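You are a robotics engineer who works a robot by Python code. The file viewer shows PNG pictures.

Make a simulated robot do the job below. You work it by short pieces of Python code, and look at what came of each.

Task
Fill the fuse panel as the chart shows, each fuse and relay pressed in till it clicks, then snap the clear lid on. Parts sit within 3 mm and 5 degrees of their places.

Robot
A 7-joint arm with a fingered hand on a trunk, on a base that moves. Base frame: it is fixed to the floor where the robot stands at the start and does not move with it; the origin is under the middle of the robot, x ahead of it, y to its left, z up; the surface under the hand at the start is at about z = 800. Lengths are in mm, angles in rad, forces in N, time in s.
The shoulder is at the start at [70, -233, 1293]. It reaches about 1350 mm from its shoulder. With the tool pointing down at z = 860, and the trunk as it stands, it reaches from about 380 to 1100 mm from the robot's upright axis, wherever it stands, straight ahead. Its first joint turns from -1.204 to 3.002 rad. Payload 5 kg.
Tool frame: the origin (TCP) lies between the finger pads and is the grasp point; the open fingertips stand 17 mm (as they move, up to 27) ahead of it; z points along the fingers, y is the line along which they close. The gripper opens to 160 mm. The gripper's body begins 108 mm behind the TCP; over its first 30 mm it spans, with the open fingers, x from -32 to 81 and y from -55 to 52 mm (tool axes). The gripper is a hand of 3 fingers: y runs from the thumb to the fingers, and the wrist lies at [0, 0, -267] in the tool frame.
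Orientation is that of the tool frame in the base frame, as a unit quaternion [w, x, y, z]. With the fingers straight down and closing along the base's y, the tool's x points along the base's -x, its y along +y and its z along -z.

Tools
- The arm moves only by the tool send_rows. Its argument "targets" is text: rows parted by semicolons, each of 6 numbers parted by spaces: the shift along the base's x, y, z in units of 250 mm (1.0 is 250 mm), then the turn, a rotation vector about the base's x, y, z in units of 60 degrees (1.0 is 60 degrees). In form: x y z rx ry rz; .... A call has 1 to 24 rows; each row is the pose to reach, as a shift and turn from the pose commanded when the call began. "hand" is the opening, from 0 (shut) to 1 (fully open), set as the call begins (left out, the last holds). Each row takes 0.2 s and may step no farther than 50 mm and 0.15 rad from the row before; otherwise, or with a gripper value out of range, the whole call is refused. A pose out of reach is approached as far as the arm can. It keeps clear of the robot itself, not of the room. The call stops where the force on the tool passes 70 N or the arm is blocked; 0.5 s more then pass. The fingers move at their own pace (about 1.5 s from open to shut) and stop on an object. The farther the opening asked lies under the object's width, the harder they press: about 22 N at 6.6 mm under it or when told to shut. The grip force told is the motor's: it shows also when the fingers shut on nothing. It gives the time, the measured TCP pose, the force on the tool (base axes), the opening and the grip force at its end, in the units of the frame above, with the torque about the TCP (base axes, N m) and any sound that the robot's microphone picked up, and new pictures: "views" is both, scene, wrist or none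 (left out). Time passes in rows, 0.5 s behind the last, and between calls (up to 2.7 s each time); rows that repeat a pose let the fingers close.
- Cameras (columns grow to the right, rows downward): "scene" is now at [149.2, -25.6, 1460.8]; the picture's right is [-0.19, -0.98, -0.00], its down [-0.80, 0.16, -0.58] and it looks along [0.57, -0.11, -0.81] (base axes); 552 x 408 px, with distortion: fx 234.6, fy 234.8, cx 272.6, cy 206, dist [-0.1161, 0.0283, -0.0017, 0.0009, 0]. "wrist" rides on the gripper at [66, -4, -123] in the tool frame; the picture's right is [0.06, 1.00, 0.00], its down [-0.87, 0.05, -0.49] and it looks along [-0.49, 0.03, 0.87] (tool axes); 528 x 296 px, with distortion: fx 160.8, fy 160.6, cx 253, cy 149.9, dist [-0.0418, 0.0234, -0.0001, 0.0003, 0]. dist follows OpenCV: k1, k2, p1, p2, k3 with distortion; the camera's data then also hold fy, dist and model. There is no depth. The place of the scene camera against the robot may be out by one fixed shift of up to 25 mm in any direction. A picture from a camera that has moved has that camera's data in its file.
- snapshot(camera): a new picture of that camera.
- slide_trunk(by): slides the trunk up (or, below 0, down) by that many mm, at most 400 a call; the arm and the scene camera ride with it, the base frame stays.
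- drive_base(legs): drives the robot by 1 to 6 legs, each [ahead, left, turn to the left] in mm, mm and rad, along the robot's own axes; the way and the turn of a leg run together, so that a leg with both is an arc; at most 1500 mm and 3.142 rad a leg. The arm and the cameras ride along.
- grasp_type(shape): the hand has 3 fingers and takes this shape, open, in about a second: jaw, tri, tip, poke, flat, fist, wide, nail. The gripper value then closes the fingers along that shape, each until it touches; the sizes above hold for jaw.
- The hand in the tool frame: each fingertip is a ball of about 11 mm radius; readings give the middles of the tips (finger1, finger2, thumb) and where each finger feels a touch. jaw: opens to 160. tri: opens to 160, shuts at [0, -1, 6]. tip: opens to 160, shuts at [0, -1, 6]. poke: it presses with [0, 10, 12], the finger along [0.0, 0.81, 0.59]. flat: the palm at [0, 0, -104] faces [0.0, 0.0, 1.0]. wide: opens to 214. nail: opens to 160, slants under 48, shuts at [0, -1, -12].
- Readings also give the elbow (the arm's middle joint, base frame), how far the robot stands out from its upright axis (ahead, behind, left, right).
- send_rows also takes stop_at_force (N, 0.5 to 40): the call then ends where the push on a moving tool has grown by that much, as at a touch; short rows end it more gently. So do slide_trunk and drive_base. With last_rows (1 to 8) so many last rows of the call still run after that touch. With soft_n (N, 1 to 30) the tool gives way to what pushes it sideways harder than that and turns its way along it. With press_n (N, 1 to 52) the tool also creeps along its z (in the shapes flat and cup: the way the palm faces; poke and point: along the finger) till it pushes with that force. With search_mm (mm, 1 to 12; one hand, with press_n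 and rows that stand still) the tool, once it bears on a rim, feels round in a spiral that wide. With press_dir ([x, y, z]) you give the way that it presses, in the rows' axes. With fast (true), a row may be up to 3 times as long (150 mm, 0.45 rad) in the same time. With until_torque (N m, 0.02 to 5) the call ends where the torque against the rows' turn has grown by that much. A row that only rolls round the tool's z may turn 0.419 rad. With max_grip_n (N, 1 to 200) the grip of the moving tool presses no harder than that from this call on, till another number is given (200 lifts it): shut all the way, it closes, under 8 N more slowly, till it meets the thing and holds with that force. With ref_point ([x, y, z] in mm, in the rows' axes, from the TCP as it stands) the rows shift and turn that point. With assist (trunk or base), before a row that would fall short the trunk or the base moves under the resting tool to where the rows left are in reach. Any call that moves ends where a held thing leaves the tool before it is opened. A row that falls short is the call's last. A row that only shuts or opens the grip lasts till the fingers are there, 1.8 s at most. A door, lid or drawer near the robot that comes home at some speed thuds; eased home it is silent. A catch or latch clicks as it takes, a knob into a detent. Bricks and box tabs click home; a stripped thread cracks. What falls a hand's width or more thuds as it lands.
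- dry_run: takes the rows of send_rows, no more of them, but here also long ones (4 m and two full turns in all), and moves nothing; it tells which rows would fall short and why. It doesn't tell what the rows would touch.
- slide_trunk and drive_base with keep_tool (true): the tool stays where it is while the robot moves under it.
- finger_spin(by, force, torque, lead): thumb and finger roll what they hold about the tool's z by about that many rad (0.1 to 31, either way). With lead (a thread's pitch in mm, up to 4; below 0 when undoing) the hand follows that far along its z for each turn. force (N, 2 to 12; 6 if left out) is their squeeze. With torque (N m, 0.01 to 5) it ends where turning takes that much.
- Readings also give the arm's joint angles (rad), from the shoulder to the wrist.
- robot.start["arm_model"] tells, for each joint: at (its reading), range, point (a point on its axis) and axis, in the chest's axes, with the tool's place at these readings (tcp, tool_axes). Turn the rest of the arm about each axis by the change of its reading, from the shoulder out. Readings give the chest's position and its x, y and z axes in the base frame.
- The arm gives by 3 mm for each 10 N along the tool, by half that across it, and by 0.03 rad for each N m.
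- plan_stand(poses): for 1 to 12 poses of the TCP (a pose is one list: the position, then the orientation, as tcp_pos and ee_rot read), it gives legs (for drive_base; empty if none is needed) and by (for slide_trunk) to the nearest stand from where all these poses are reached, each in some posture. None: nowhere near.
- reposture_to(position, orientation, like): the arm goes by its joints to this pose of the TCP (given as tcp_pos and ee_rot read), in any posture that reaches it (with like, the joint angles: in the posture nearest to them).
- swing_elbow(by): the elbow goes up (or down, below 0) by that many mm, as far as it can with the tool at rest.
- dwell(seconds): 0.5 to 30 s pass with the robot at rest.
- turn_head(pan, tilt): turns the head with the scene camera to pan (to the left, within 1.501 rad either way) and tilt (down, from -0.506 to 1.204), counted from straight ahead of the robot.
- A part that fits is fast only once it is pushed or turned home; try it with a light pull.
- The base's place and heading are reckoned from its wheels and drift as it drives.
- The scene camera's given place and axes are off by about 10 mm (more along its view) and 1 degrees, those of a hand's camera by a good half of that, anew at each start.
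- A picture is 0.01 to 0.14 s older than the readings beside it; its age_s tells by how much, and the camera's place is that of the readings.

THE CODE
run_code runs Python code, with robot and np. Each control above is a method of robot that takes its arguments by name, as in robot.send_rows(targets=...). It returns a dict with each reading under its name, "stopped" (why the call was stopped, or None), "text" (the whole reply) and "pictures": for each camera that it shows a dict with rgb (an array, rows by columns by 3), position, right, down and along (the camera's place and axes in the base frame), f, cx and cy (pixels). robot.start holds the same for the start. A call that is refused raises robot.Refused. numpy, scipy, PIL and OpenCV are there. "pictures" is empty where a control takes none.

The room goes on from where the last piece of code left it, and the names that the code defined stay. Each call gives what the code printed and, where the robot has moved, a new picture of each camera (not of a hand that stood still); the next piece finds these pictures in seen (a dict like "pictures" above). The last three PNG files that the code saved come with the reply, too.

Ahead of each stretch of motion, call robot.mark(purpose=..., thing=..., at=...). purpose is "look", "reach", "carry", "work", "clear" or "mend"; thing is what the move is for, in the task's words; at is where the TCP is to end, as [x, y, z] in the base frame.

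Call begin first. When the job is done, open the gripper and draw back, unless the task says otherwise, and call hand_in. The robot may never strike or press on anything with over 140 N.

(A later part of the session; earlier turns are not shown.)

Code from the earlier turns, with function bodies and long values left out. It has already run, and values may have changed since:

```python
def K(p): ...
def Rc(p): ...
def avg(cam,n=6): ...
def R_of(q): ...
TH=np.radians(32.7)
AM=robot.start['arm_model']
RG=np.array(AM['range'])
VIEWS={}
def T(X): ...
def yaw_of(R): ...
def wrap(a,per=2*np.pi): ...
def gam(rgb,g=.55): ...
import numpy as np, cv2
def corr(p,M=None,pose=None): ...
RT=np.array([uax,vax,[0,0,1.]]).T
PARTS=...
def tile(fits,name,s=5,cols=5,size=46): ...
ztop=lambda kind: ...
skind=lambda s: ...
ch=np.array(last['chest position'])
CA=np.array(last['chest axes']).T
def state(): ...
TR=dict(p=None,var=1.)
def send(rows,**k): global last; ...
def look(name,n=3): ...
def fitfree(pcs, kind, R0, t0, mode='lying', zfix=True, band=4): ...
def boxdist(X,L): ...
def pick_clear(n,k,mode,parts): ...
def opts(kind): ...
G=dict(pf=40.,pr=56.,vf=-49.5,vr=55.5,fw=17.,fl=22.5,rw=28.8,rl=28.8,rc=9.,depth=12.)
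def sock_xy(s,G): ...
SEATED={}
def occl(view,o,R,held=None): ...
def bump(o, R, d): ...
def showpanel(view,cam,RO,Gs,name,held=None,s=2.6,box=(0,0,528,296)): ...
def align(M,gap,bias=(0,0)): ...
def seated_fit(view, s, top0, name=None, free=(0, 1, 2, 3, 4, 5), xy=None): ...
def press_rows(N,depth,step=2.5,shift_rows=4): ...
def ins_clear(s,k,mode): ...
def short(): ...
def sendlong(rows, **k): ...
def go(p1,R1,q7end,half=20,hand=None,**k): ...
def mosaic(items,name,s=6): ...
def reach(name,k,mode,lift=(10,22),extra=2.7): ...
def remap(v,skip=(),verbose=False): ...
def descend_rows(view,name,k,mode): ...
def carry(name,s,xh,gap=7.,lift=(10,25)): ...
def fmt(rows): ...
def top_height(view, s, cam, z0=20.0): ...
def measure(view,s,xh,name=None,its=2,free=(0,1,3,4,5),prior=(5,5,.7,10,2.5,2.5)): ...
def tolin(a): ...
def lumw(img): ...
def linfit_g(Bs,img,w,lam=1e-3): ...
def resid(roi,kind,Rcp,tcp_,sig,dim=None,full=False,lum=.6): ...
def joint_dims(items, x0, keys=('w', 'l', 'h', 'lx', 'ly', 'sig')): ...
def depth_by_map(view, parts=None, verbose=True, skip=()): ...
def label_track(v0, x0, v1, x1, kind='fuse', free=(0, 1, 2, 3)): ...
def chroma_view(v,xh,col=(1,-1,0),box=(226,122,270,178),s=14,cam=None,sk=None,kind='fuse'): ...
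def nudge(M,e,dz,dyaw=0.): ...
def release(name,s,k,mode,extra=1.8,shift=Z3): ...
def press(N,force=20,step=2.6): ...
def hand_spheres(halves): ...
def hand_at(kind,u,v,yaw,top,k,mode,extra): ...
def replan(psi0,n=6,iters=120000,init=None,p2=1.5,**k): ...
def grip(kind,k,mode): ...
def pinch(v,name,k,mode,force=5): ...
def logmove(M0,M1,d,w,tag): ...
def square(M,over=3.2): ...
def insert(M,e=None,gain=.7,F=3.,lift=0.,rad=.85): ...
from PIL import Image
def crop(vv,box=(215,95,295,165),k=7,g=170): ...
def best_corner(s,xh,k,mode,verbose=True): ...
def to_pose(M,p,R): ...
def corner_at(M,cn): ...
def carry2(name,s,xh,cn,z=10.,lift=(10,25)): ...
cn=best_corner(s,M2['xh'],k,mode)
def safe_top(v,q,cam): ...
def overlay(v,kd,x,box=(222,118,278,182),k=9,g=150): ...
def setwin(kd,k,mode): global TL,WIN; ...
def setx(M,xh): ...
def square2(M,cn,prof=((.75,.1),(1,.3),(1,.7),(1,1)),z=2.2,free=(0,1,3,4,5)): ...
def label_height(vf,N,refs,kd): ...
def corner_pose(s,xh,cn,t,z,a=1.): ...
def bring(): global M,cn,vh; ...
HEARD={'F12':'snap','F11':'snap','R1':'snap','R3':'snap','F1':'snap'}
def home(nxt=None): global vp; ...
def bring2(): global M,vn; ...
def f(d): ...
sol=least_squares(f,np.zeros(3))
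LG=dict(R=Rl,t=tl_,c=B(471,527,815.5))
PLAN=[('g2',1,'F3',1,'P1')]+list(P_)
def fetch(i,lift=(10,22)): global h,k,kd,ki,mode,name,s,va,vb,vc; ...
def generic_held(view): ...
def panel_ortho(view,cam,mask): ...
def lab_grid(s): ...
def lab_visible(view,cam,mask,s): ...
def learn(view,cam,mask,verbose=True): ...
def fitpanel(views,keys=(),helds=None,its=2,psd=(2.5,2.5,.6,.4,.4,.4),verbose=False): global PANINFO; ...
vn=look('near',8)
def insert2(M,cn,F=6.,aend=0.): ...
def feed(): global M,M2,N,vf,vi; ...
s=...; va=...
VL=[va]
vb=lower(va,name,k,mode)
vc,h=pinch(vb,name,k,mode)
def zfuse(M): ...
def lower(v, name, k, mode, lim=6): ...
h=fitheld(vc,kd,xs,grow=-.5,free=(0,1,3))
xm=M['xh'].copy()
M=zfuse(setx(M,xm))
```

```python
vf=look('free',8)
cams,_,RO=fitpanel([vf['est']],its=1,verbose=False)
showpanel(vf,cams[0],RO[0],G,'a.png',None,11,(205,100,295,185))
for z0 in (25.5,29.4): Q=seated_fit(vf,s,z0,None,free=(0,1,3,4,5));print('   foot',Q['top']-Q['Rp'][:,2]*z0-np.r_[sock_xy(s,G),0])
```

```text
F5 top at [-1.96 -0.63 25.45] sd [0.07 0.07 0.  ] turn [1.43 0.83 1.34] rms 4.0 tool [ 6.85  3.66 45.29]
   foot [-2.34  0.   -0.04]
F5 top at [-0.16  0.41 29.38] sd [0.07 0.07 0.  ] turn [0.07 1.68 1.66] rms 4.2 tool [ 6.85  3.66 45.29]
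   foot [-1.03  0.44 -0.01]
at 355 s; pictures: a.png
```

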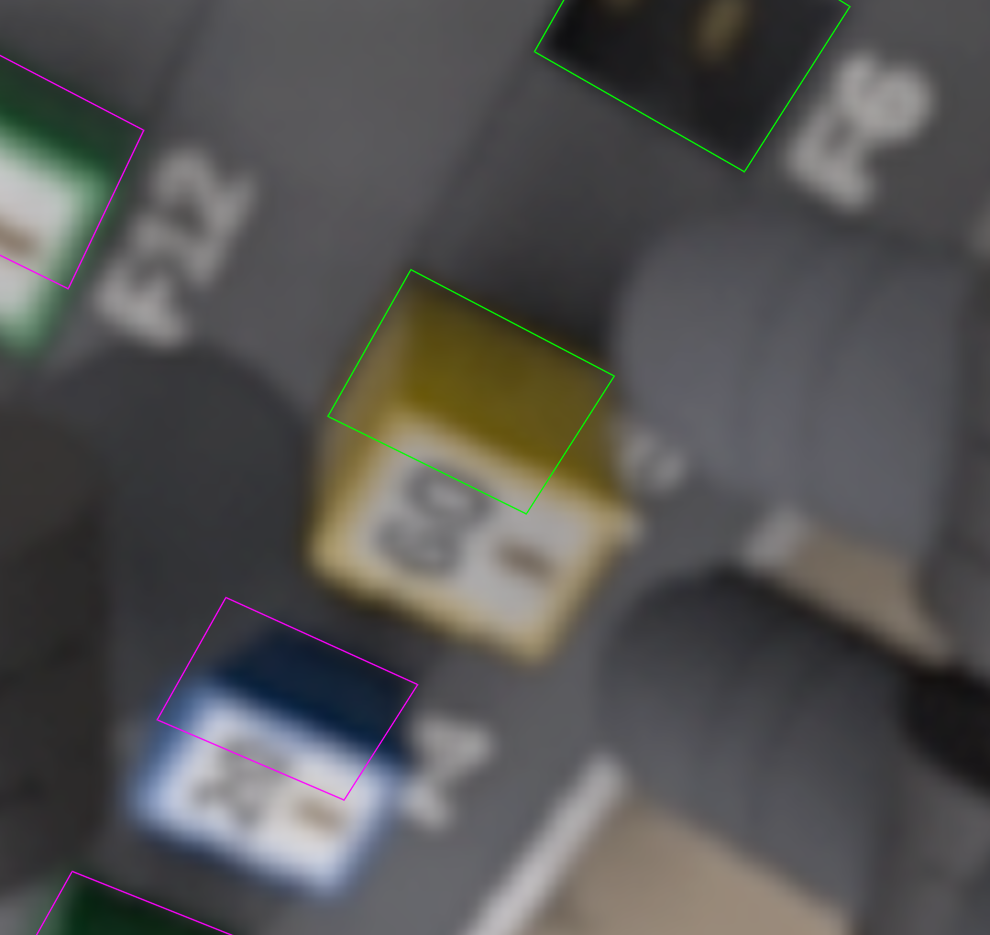

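```python
home(8)
```

```text
t 357.9 stop stopped in row 12: the force on the tool changed b uvz [ 86.68 321.05 883.8 ] psi 116.9 F [0.3 0.8 3.7] w 0.1 gf 4.6 q7 -0.588 elbow u 465 heard snap touch [None, None, [-3.2, -2.6, 11.7]]
  tool over panel 34.1 heard snap tips [[15.1, 8.3, 6.5], [-14.9, 5.9, 6.0], [-0.6, -4.1, 2.8]]
('p1', 2, 'F6', 2, 'P2', 101, 112, 9, 9)
transit rows 16 turn -17 chart clearance 37 bulge 0.25
t 361.6 stop  uvz [378.82 588.32 865.15] psi 100.3 F [ 0.2 -0.1 -0.5] w 22.9 gf 0.0 q7 -1.192 elbow u 543 heard None touch None
p1 seen at [373.37 590.08 -12.48] rms 3.7 move [  1.29   2.71 -26.26] turn [ 0.43 -0.48 -0.55]
t 363.8 stop  uvz [380.38 591.17 837.99] psi 99.5 F [-0.1 -0.4  0.5] w 22.9 gf 0.1 q7 -1.194 elbow u 542 heard None touch None
before the pinch off by [ 0.82  0.24 -0.76  0.32] rms 4.6
t 365.1 stop  uvz [380.78 591.03 837.99] psi 99.5 F [ 0.4  0.3 -0.2] w 13.2 gf 3.4 q7 -1.196 elbow u 542 heard None touch [None, [-12.0, 11.6, 5.7], [-3.8, -8.8, 4.7]]
t 365.7 stop  uvz [380.63 591.18 837.85] psi 99.5 F [ 0.2  0.7 -0.3] w 10.6 gf 5.1 q7 -1.196 elbow u 542 heard None touch [None, [-11.7, 12.5, 5.7], [-3.8, -8.6, 4.7]]
held [  -7.08    1.56    0.04 -205.32    4.57    0.8 ] rms 4.9 tips [[15.0, 4.9, 4.6], [-15.5, 20.5, 6.1], [0.0, -18.0, 4.0]]
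at 366 s; pictures: scene, wrist, b.png
```

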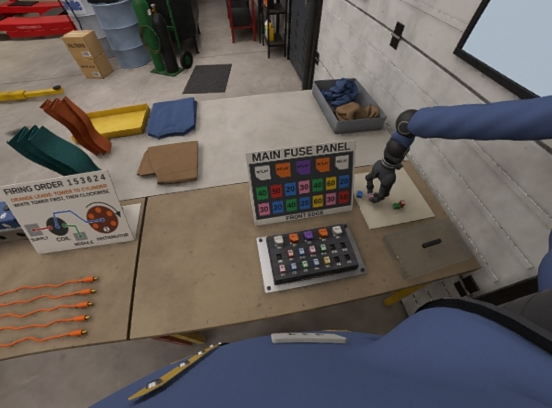

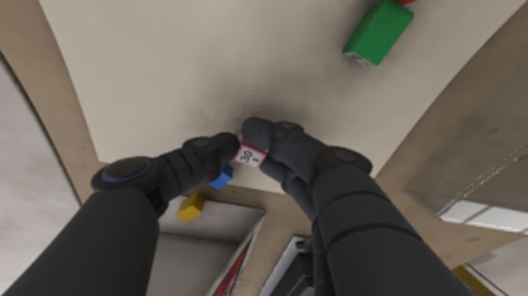

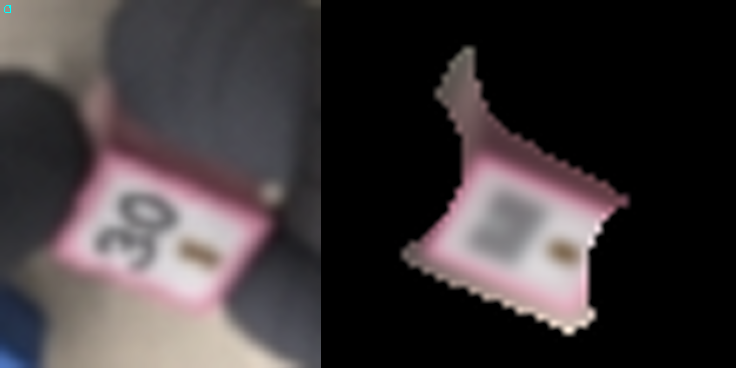

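```python
VP1=[va,vb,vc]
h['x'][5]+=.3
bring2()
```

```text
corner clearances {(1, 1): 5.2, (1, -1): 5.6, (-1, 1): 5.1, (-1, -1): 5.5} -> (1, 1)
transit rows 15 turn 17 chart clearance 33 bulge 0
t 369.0 stop  uvz [134.74 330.8  889.65] psi 116.8 F [ 0.2  1.2 -0.1] w 9.9 gf 4.9 q7 -0.906 elbow u 534 heard None touch [None, [-12.0, 12.6, 5.9], [-4.7, -8.5, 5.8]]
held [  -6.95    1.53    0.04 -205.24    4.35   -0.23] rms 5.8 | foot [-0.21 -1.36 12.86] top [ 3.71  0.39 40.02] turn [-3.65  8.2   0.05] | sockets 8 panel [ 45.19 373.75 850.45] [ 0.1  -0.04  0.94]
corner [-0.61 -1.53  9.22]
{'F12': None, 'F11': None, 'R1': None, 'R3': 23.1, 'F1': 15.3, 'F2': 16.1, 'F3': 16.7, 'F10': None, 'R2': None, 'F4': 16.6, 'R5': 22.1, 'R4': 21.8, 'F9': None, 'F5': 16.8}
t 370.5 stop  uvz [133.5  332.31 882.71] psi 116.9 F [0.1 0.5 0.4] w 9.9 gf 5.1 q7 -0.894 elbow u 531 heard None touch [None, [-12.0, 11.5, 5.7], [-4.2, -7.7, 5.8]]
held [  -6.95    1.55    0.04 -205.37    4.35   -0.23] rms 6.2 | foot [-1.46 -0.73  6.72] top [ 2.15  1.42 33.9 ] turn [-4.5   7.55 -0.11] | sockets 8 panel [ 45.4  374.39 849.91] [ 0.18 -0.1   0.9 ]
   square asked [-1.45  0.97 -6.94] [-0.85 -0.7   0.04] miss [-0.11  0.07  0.81] [0.01 0.05 0.01]
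  corner at [-1.81 -0.96  3.01] want [-1.7 -1. ]
at 370 s; pictures: scene, wrist, b.png, a.png
```

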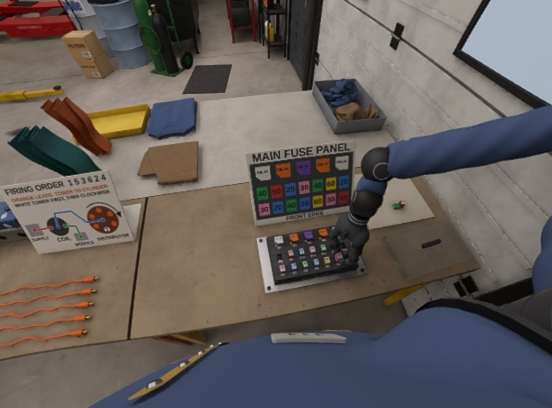

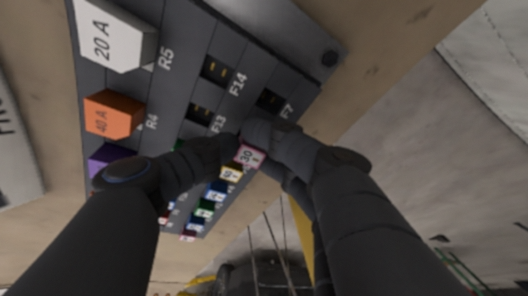

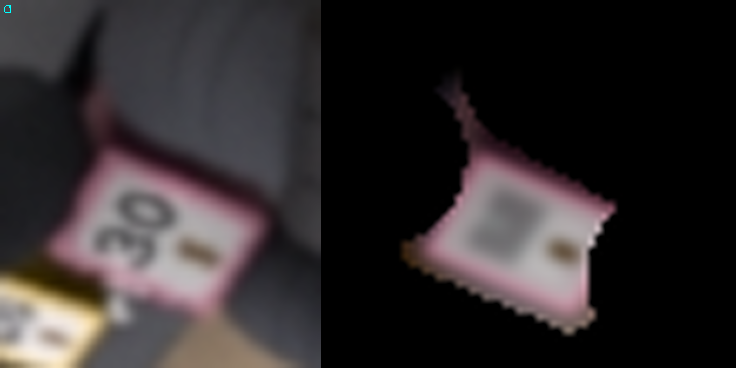

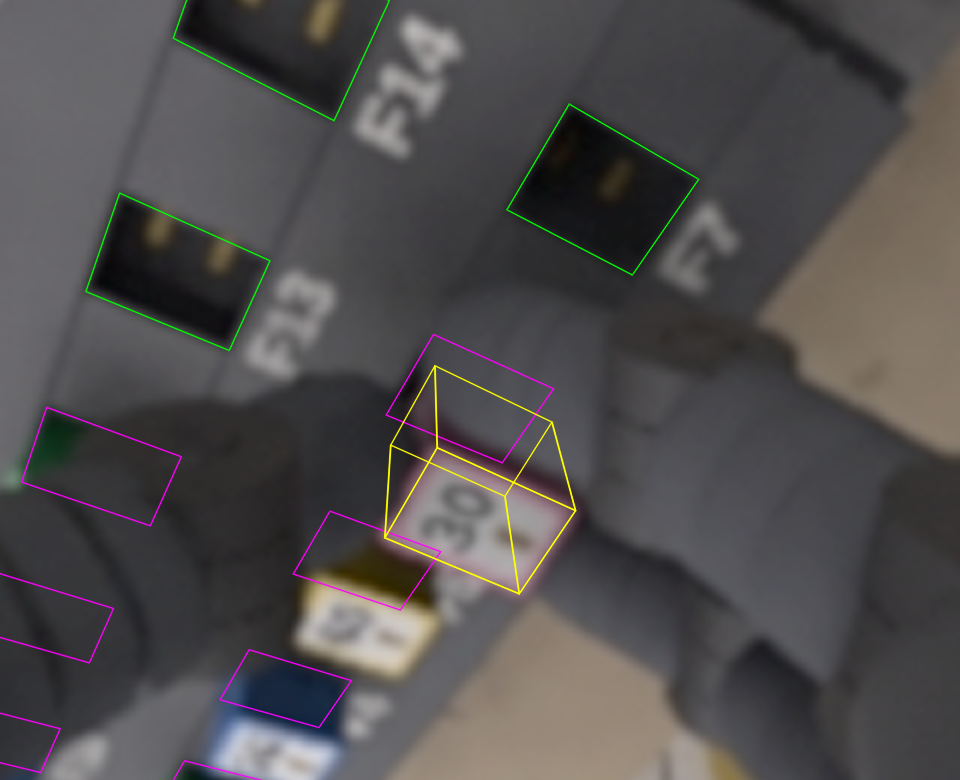

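```python
xm=M['xh'].copy();xm[5]=.3;M=zfuse(setx(M,xm));print(corner_at(M,cn));feed()
```

```text
[-1.55 -0.84  2.89]
t 372.7 stop  uvz [131.51 331.69 875.28] psi 116.1 F [-0.5  0.8  1.3] w 9.9 gf 5.2 q7 -0.724 elbow u 499 heard None touch [None, [-12.3, 12.1, 5.9], [-3.9, -7.6, 5.3]]
held [  -7.33    1.54    0.04 -205.5     4.35    0.3 ] rms 4.5 | foot [-0.36  0.74 -2.12] top [-0.48  0.67 25.38] turn [ 0.15 -0.25 -0.32] | sockets 9 panel [ 45.43 374.27 850.15] [0.09 0.11 0.91]
   insert asked [-2.08 -0.81 -7.69] [ 4.27 -7.07  0.09] miss [-0.12  0.26  0.42] [ 0.14 -0.26 -0.19]
label in hand [  -6.76    1.57   -0.59 -205.6 ] was [  -6.95    1.55    0.04 -205.37] 3.23
t 374.8 stop  uvz [132.62 330.72 895.93] psi 116.1 F [-0.   0.1  0.2] w 21.0 gf 0.2 q7 -0.702 elbow u 501 heard None touch None
F6 top at [-0.56  0.96 25.41] sd [0.08 0.08 0.  ] turn [-1.26  4.85 -0.01] rms 3.7 tool [ 6.36  5.26 45.81]
at 375 s; pictures: scene, wrist, a.png, b.png
```

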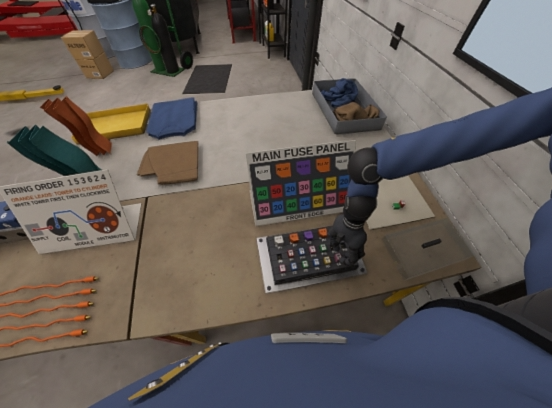

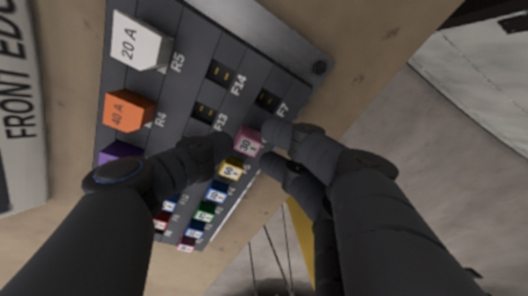

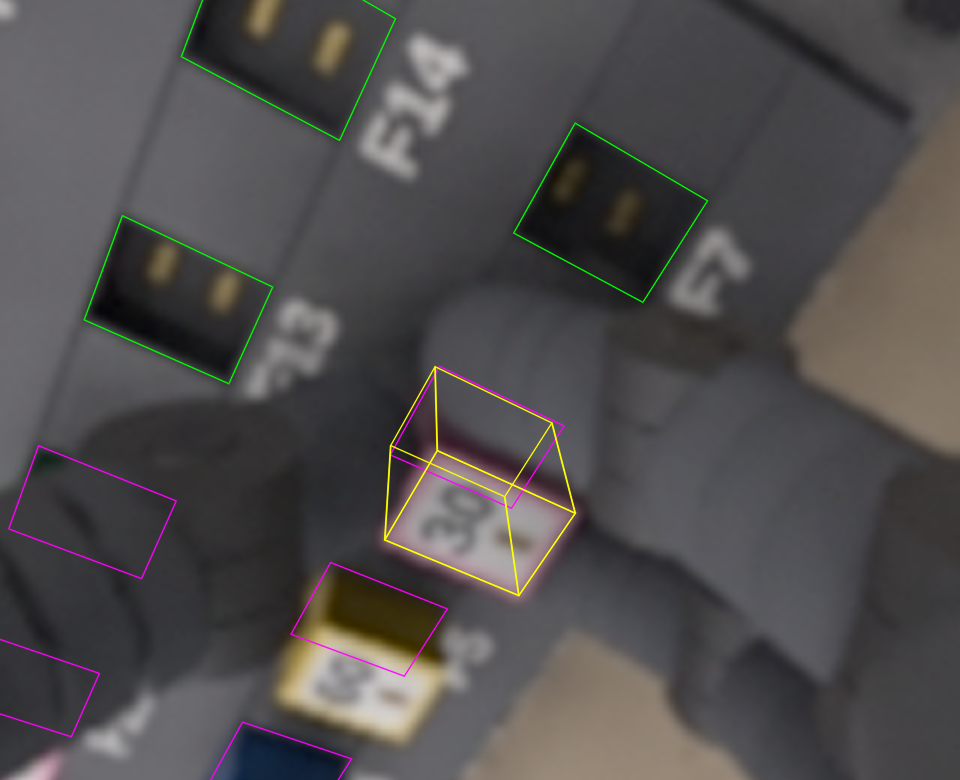

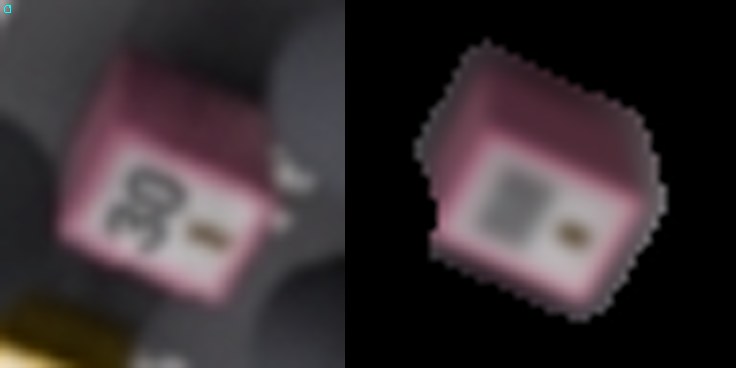

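```python
home()
pcs=[VP1[1]['est'],VP1[0]['est']]
Fg=fitfree(pcs,'fuse',LG['R'],LG['t']);print(T(Fg['c']),np.degrees(np.arctan2(*(RT.T@Fg['R'][:,2])[1::-1])),Fg['rms']);tile(Fg['fits'],'a.png',6,1)
LG.update(R=Fg['R'],t=Fg['t'],c=Fg['c'])
print(PARTS,{o:round(min(pick_clear('r1',*o,PARTS).values()),1) for o in opts('fuse')})
```

```text
t 377.9 stop stopped in row 12: the force on the tool changed b uvz [127.9  322.87 883.9 ] psi 116.1 F [-0.6  1.8  5.2] w 0.0 gf 5.1 q7 -0.7 elbow u 502 heard snap touch [None, None, [-0.6, -5.6, 12.8]]
  tool over panel 34.2 heard snap tips [[14.7, 6.2, 5.2], [-15.3, 6.4, 6.1], [0.3, -6.0, 3.4]]
[474.35 525.89 815.5 ] 171.2733538488799 2.465297508331061
{'r1': ['fuse', np.float64(497.3245415490326), np.float64(529.4271748195175), np.float64(-14.530055900762)]} {(0, 'P1'): -1.1, (0, 'P2'): -5.0, (1, 'P1'): -5.0, (1, 'P2'): -5.0, (2, 'P1'): -5.0, (2, 'P2'): -1.3, (3, 'P1'): -4.0, (3, 'P2'): -4.0}
at 378 s; pictures: scene, wrist, a.png
```

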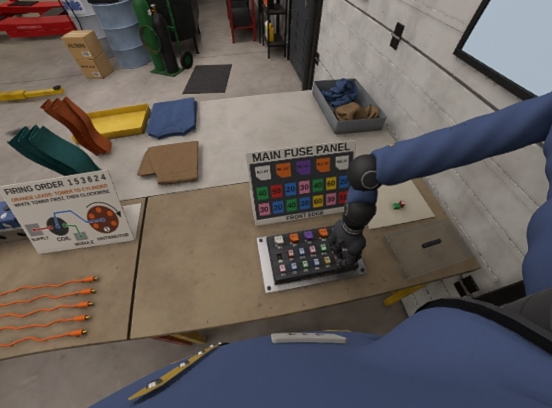

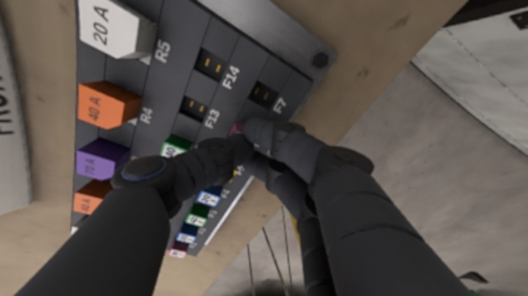

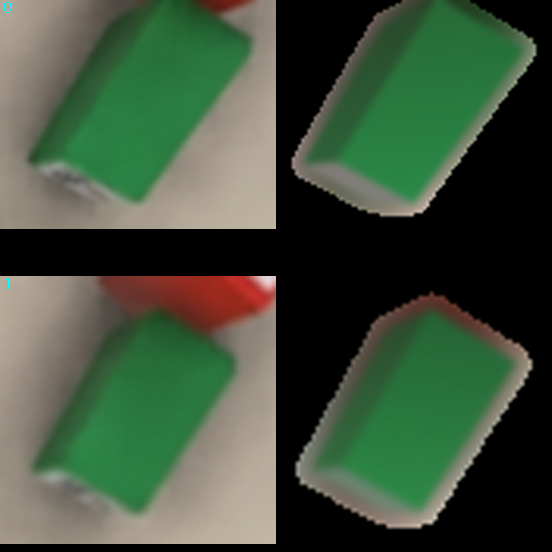

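```python
P=PARTS['r1'];X,r_=hand_at('fuse',*P[1:],ztop('fuse')+2,2,'P2',2.5);print('clearance if 2 mm higher',(boxdist(X,LG)-r_).min())
def lower(v,name,k,mode,lim=6,dz=0.):
    pc=v['est'];kd_=PARTS[name][0];ztip={'fuse':838.15,'relay':842.5}[kd_]
    zr=TR['p'][2];v['est']=corr(pc,pose=(np.array(pc['position'])+[0,0,-.9],Rc(pc)))
    rows,F=descend_rows(v,name,k,mode);sc=(ztip+dz-zr)/rows[-1][0][2];rows=[(np.r_[d[:2],d[2]*sc],w) for d,w in rows]
    if F['rms']>7 or np.linalg.norm(rows[-1][0][:2])>lim: tile({'a':F},'b.png',8,1);raise RuntimeError('fit doubtful')
    PARTS[name]=F['P']
    r=send(rows,stop_at_force=4);short()
    if r['stopped']: raise RuntimeError(r['stopped'])
    v2=look('low');v2['ztop']=float(TR['p'][2]-ztip);return v2
name,k,s,ki,mode=PLAN[9][:5];kd=skind(s)
va=reach(name,k,mode)
rows,F=descend_rows(va,name,k,mode);tile({'a':F},'b.png',8,1)
Image.fromarray(crop(va,(180,80,330,220),6,220)).save('a.png')
```

```text
clearance if 2 mm higher 0.043307010230488885
transit rows 17 turn -18 chart clearance 105 bulge 0
t 381.5 stop  uvz [504.74 529.97 865.03] psi 97.7 F [0.7 0.4 0.6] w 21.8 gf 0.0 q7 -1.368 elbow u 587 heard None touch None
r1 seen at [499.16 531.17 -14.53] rms 5.1 move [  1.19   2.18 -27.39] turn [ 0.26 -0.58 -0.02]
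at 382 s; pictures: scene, wrist, b.png, a.png
```

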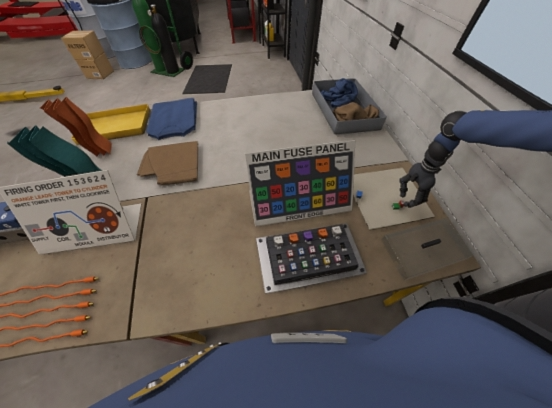

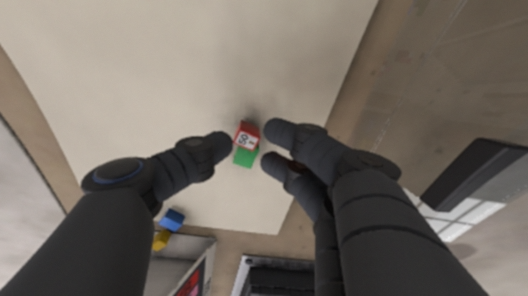

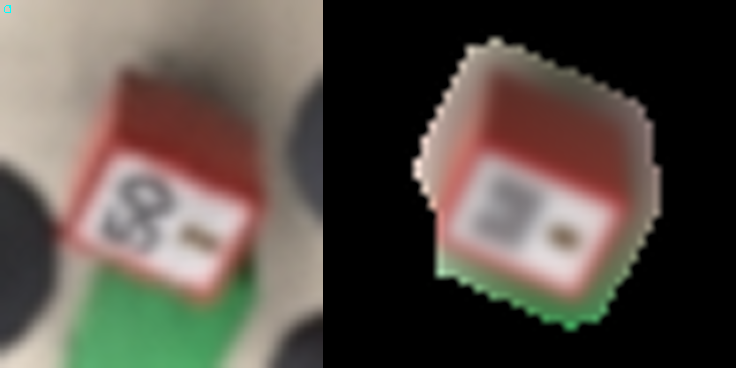

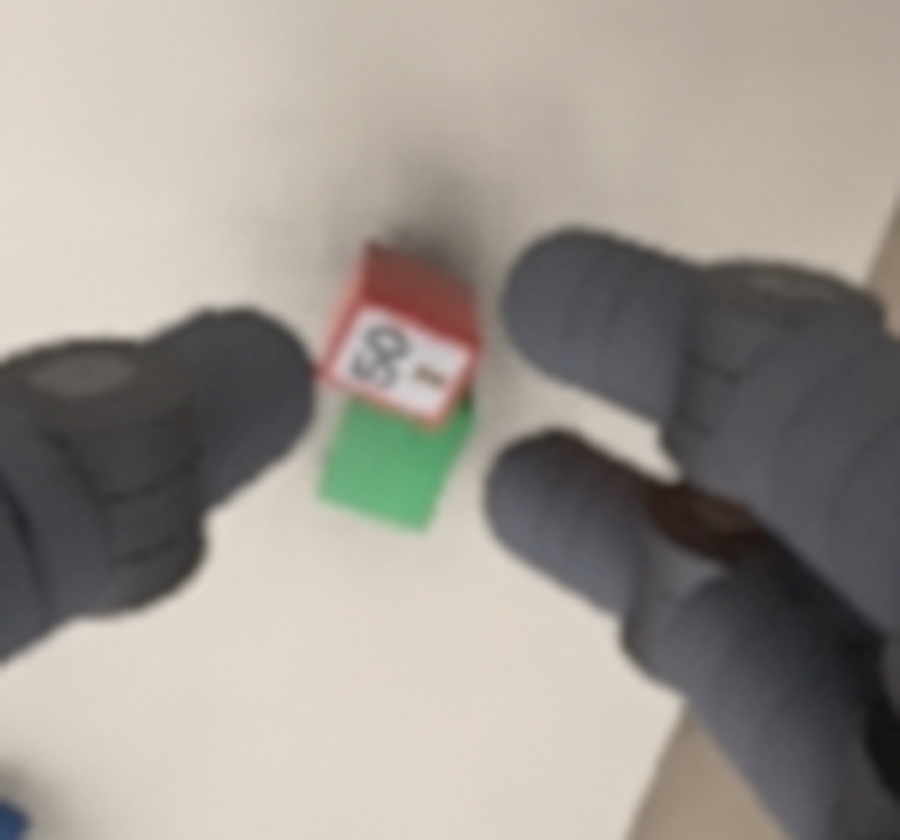

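```python
VL.append(va);vb=lower(va,name,k,mode,dz=1.5);VL.append(vb);vc,h=pinch(vb,name,k,mode);tile({'a':h},'b.png',8,1)
```

```text
r1 seen at [499.6  531.21 -14.52] rms 5.1 move [  1.63   2.22 -26.49] turn [ 0.26 -0.58 -0.01]
t 383.1 stop  uvz [507.06 531.96 839.33] psi 97.8 F [ 0.1  0.  -0.4] w 21.8 gf 0.0 q7 -1.375 elbow u 583 heard None touch None
before the pinch off by [ 0.18 -0.39  0.14 -0.73] rms 5.0
t 384.4 stop  uvz [507.3  531.8  839.07] psi 97.8 F [ 0.4 -0.3 -0.5] w 12.9 gf 4.5 q7 -1.375 elbow u 583 heard None touch [None, [-11.7, 11.0, 6.5], [-3.6, -10.2, 4.3]]
held [  -7.48   -0.09    0.94 -204.35    1.8    -2.81] rms 5.1 tips [[15.2, 9.2, 5.2], [-14.4, 18.7, 6.5], [0.2, -18.9, 3.7]]
at 384 s; pictures: scene, wrist, b.png
```

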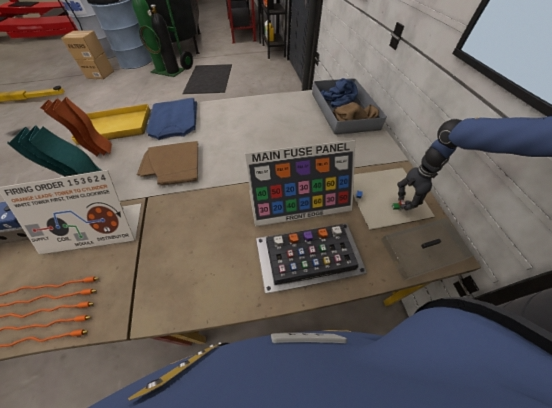

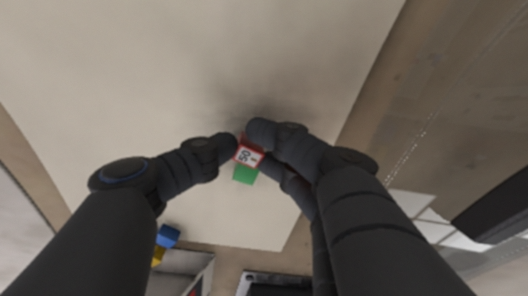

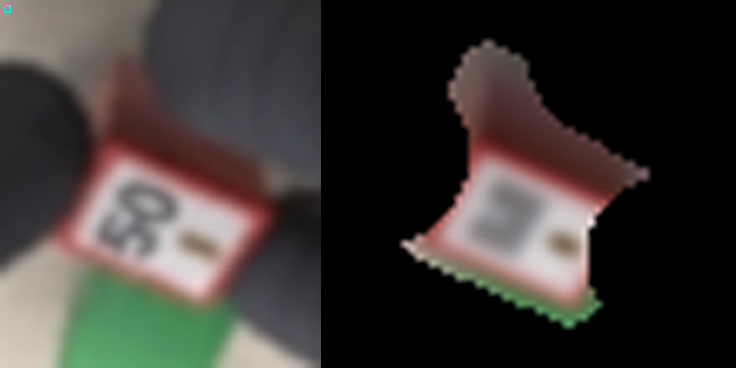

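```python
h['x'][5]=0.
bring2()
```

```text
corner clearances {(1, 1): 6.8, (1, -1): 6.9, (-1, 1): 6.8, (-1, -1): 7.0} -> (1, 1)
transit rows 16 turn 18 chart clearance 114 bulge 0
t 388.1 stop  uvz [174.51 330.32 891.35] psi 115.5 F [ 0.4 -0.  -0.9] w 13.4 gf 4.5 q7 -0.977 elbow u 561 heard None touch [None, [-11.9, 11.2, 6.1], [-4.3, -10.2, 3.4]]
held [  -7.43   -0.29    0.94 -202.5     2.25   -2.72] rms 6.2 | foot [-3.25 -3.63 13.14] top [ 1.23 -1.17 40.16] turn [-5.01  9.46  1.65] | sockets 4 panel [ 45.73 375.33 851.47] [ 0.1  -0.    0.99]
corner [-4.04 -3.67  9.11]
{'F12': None, 'F11': None, 'R1': None, 'R3': None, 'F1': 15.0, 'F2': 15.4, 'F3': 16.2, 'F10': None, 'R2': None, 'F4': 16.7, 'R5': 22.2, 'R4': 21.4, 'F9': None, 'F5': 16.7, 'F6': 16.7}
t 389.4 stop  uvz [175.42 332.42 884.71] psi 114.1 F [-0.7 -0.9 -1.3] w 13.4 gf 5.4 q7 -0.922 elbow u 554 heard None touch [None, [-12.1, 11.1, 6.1], [-3.9, -10.3, 3.8]]
held [  -7.46   -0.31    0.94 -202.42    2.25   -2.72] rms 6.5 | foot [-1.66  0.37  6.51] top [ 1.85  2.67 33.69] turn [-4.78  7.36  0.27] | sockets 3 panel [ 45.76 374.03 850.78] [0.31 0.01 0.98]
   square asked [ 1.1   2.35 -6.81] [ 0.4  -2.02 -1.6 ] miss [-0.38  1.31  0.6 ] [-0.27 -0.14  0.21]
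  corner at [-2.08  0.17  2.77] want [-1.7 -1. ]
at 389 s; pictures: scene, wrist, b.png, a.png
```

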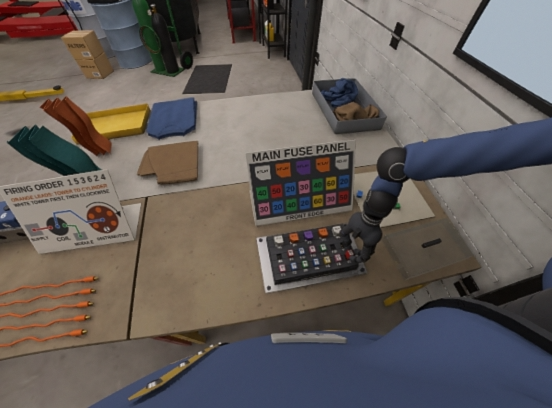

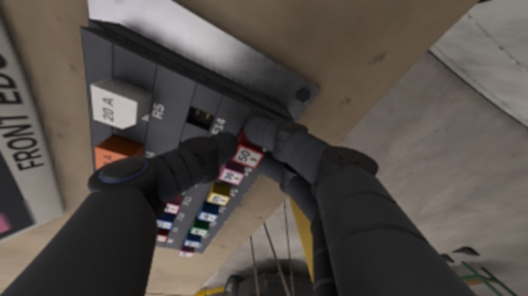

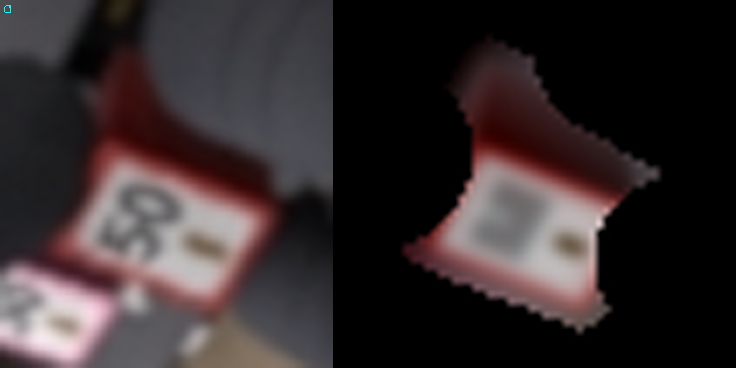

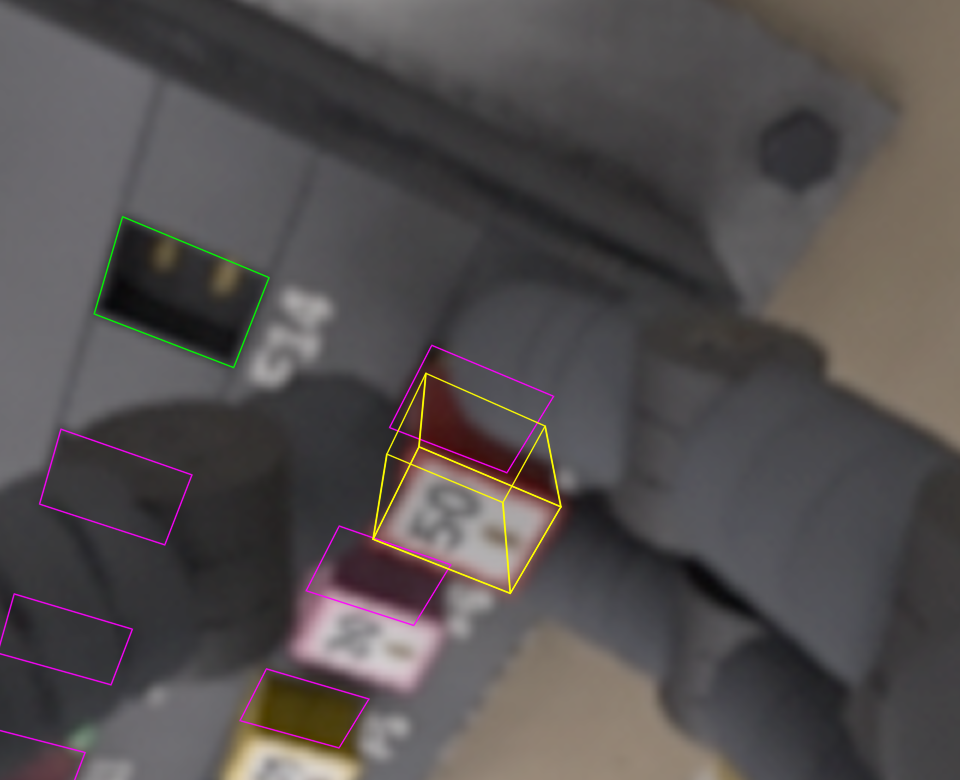

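```python
xm=M['xh'].copy();xm[4:]=[1.6,-.2];M=zfuse(setx(M,xm));print(corner_at(M,cn))
Image.fromarray(chroma_view(vn,M['xh'],cam=M['cam'],sk=s)).save('c.png')
feed()
```

```text
[-0.72  0.39  3.27]
t 392.3 stop  uvz [173.38 330.28 876.18] psi 113.3 F [0.5 0.2 1.7] w 13.4 gf 4.8 q7 -0.822 elbow u 543 heard None touch [None, [-11.7, 11.2, 4.9], [-4.5, -10.0, 3.9]]
held [  -8.57   -0.22    0.94 -204.23    1.6    -0.2 ] rms 5.1 | foot [-0.83  0.15 -4.15] top [-0.88  0.06 23.35] turn [ 0.19 -0.11 -2.  ] | sockets 3 panel [ 45.46 373.38 852.28] [0.08 0.29 1.23]
   insert asked [-1.88 -2.21 -8.14] [ 4.41 -4.78 -0.38] miss [ 0.12 -0.01 -1.62] [ 0.18 -0.12 -0.2 ]
label in hand [  -6.69   -0.12   -2.04 -204.09] was [  -7.46   -0.31    0.94 -202.42] 3.87
t 394.3 stop  uvz [173.71 330.27 897.4 ] psi 113.3 F [-0.5 -0.3  0.1] w 19.6 gf 0.0 q7 -0.794 elbow u 545 heard None touch None
F7 top at [ 0.64  0.2  25.5 ] sd [0.08 0.09 0.  ] turn [ 0.59  3.41 -1.88] rms 4.0 tool [ 7.36  2.74 46.35]
at 394 s; pictures: scene, wrist, c.png, a.png, b.png
```

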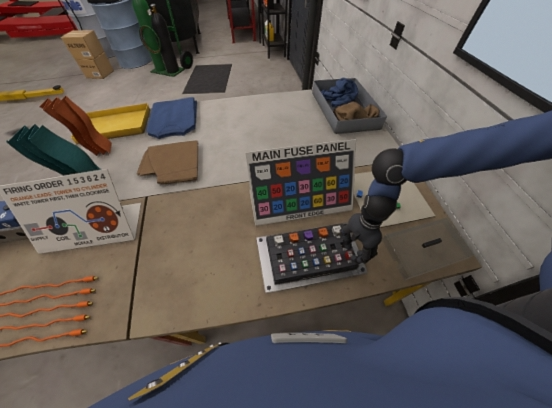

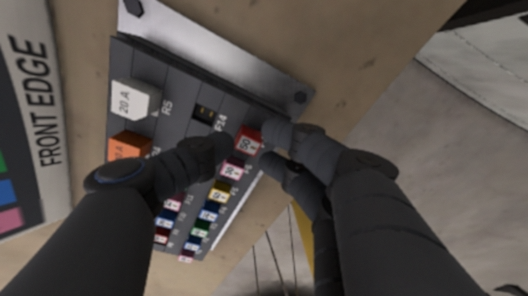

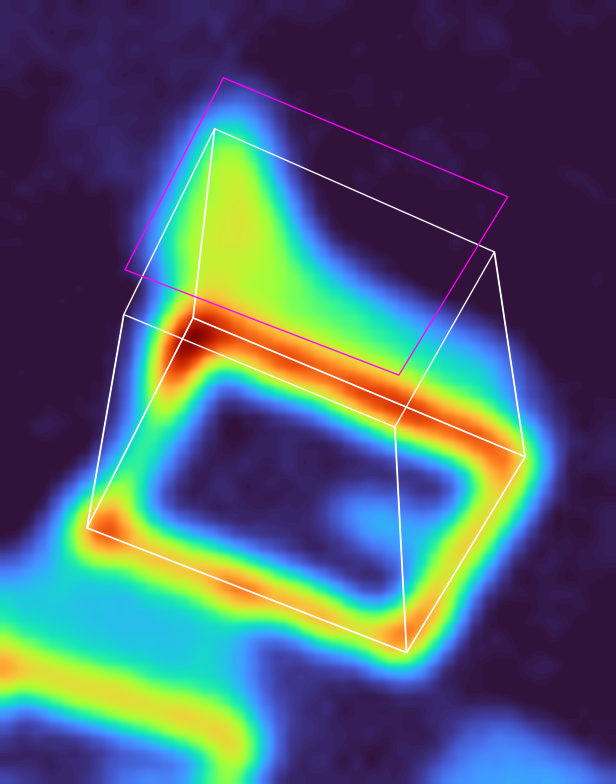

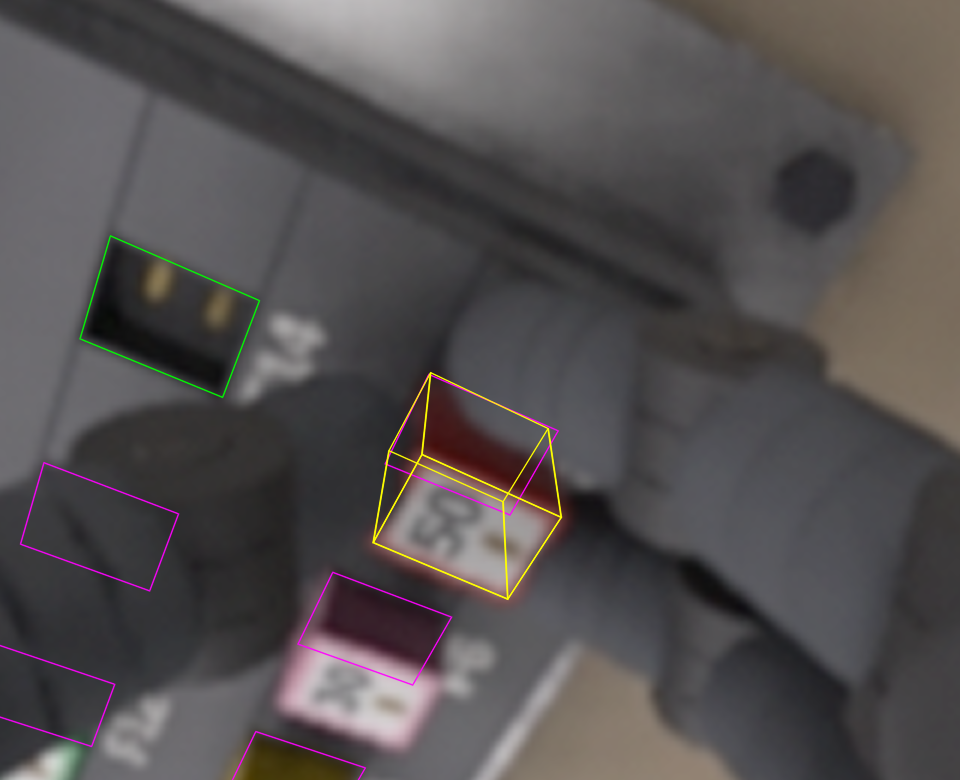

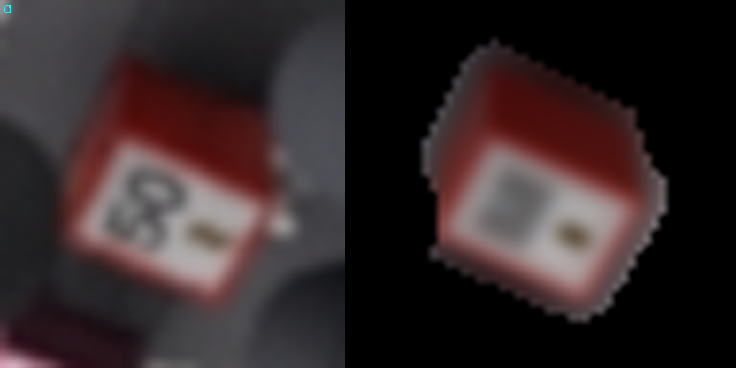

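```python
home();print(SEATED.keys(),HEARD);state()
print(RG,AM.keys(),CA,ch)
```

```text
t 397.4 stop stopped in row 12: the force on the tool changed b uvz [170.81 322.9  884.8 ] psi 113.5 F [0.6 1.9 4.2] w 0.0 gf 5.5 q7 -0.801 elbow u 547 heard snap touch [None, None, [-2.2, -5.3, 13.1]]
  tool over panel 34.0 heard snap tips [[14.7, 6.6, 5.1], [-14.6, 5.4, 6.0], [-0.5, -7.2, 3.0]]
dict_keys(['F12', 'F11', 'R1', 'R3', 'F1', 'F2', 'F3', 'F10', 'R2', 'F4', 'R5', 'R4', 'F9', 'F5', 'F6', 'F7']) {'F12': 'snap', 'F11': 'snap', 'R1': 'snap', 'R3': 'snap', 'F1': 'snap', 'F2': 'snap', 'F3': 'snap', 'F10': 'snap', 'R2': 'snap', 'F4': 'snap', 'R5': 'snap', 'R4': 'snap', 'F9': 'snap', 'F5': 'snap', 'F6': 'snap', 'F7': 'snap'}
t 397.4 stop stopped in row 12: the force on the tool changed by as much as was asked; the commanded pose now lies on the row's line, as far along as the tool got uvz [170.82 322.18 884.48] psi 113.47 tilt [ 0.42 -0.85] F [0.61 1.87 4.2 ] w 0.0 gf 5.5 
  tips [[14.7, 6.6, 5.1], [-14.6, 5.4, 6.0], [-0.5, -7.2, 3.0]] q [1.501, 1.107, -2.157, 2.365, -1.124, -0.461, -0.801] elbow [ 547.  264. 1424.]
   {'touch': [None, None, [-2.2, -5.3, 13.1]], 'heard': 'snap', 'stopped in row 12': "the force on the tool changed by as much as was asked; the commanded pose now lies on the row's line, as far along as the tool got"}
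[[-1.15  2.97]
 [-0.4   2.57]
 [-2.57  2.57]
 [ 0.03  2.51]
 [-1.47  1.47]
 [-2.01  2.01]
 [-3.    3.  ]] dict_keys(['at', 'range', 'point', 'axis', 'slides', 'tcp', 'tool_axes']) [[ 0.83 -0.55  0.01]
 [ 0.55  0.83 -0.  ]
 [-0.    0.01  1.  ]] [-161.6   88.  1475.2]
at 397 s; pictures: scene, wrist
```

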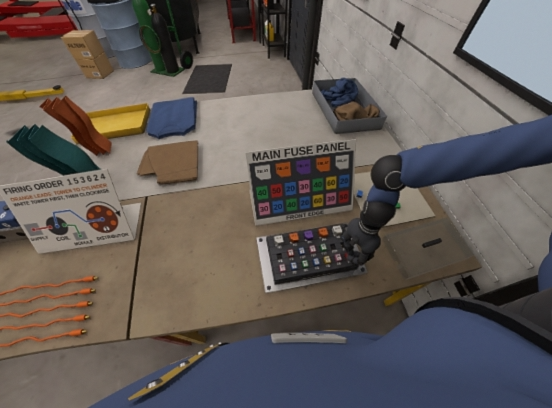

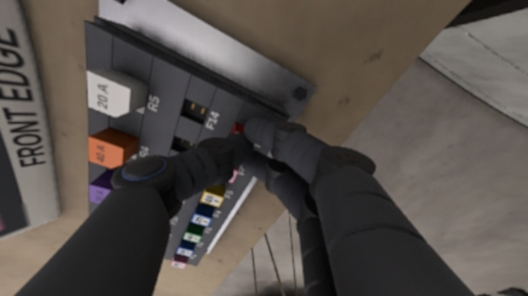

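```python
S=avg('scene',16);S['position']=np.array(S['position'])+sol.x
Image.fromarray(crop(S,(370,205,490,300),9,190)).save('a.png')
def big(v,s=2,g=.8): return cv2.resize(gam(v['rgb'],g),None,fx=s,fy=s,interpolation=cv2.INTER_CUBIC)
Image.fromarray(np.vstack([big(VL[0],2.4),big(VL[2],2.4)])).save('b.png')
for n,v in VIEWS.items():
    if v['f32'].shape[0]==296 and n[0]=='W': print(n,T(v['tcp']).round(),round(np.degrees(wrap(yaw_of(R_of(v['quat']))-TH))))
```

```text
W1 [ 175.  473. 1077.] 1
W2 [ 450.  531. 1009.] 0
W3 [373. 479. 916.] 0
W4 [372. 486. 867.] 88
W5 [372. 488. 840.] 88
W6 [371. 487. 840.] 88
W7 [363. 488. 858.] 43
W8 [361. 492. 839.] 43
W9 [361. 492. 839.] 43
W10 [317. 468. 912.] 63
W11 [399. 571. 945.] 85
W12 [ 82. 368. 885.] 153
W13 [ 80. 365. 877.] 153
W14 [ 81. 366. 877.] 153
W15 [ 81. 367. 872.] 153
W16 [ 80. 367. 872.] 153
W17 [ 81. 368. 897.] 153
W18 [ 92. 373. 884.] 153
at 397 s; pictures: a.png, b.png
```

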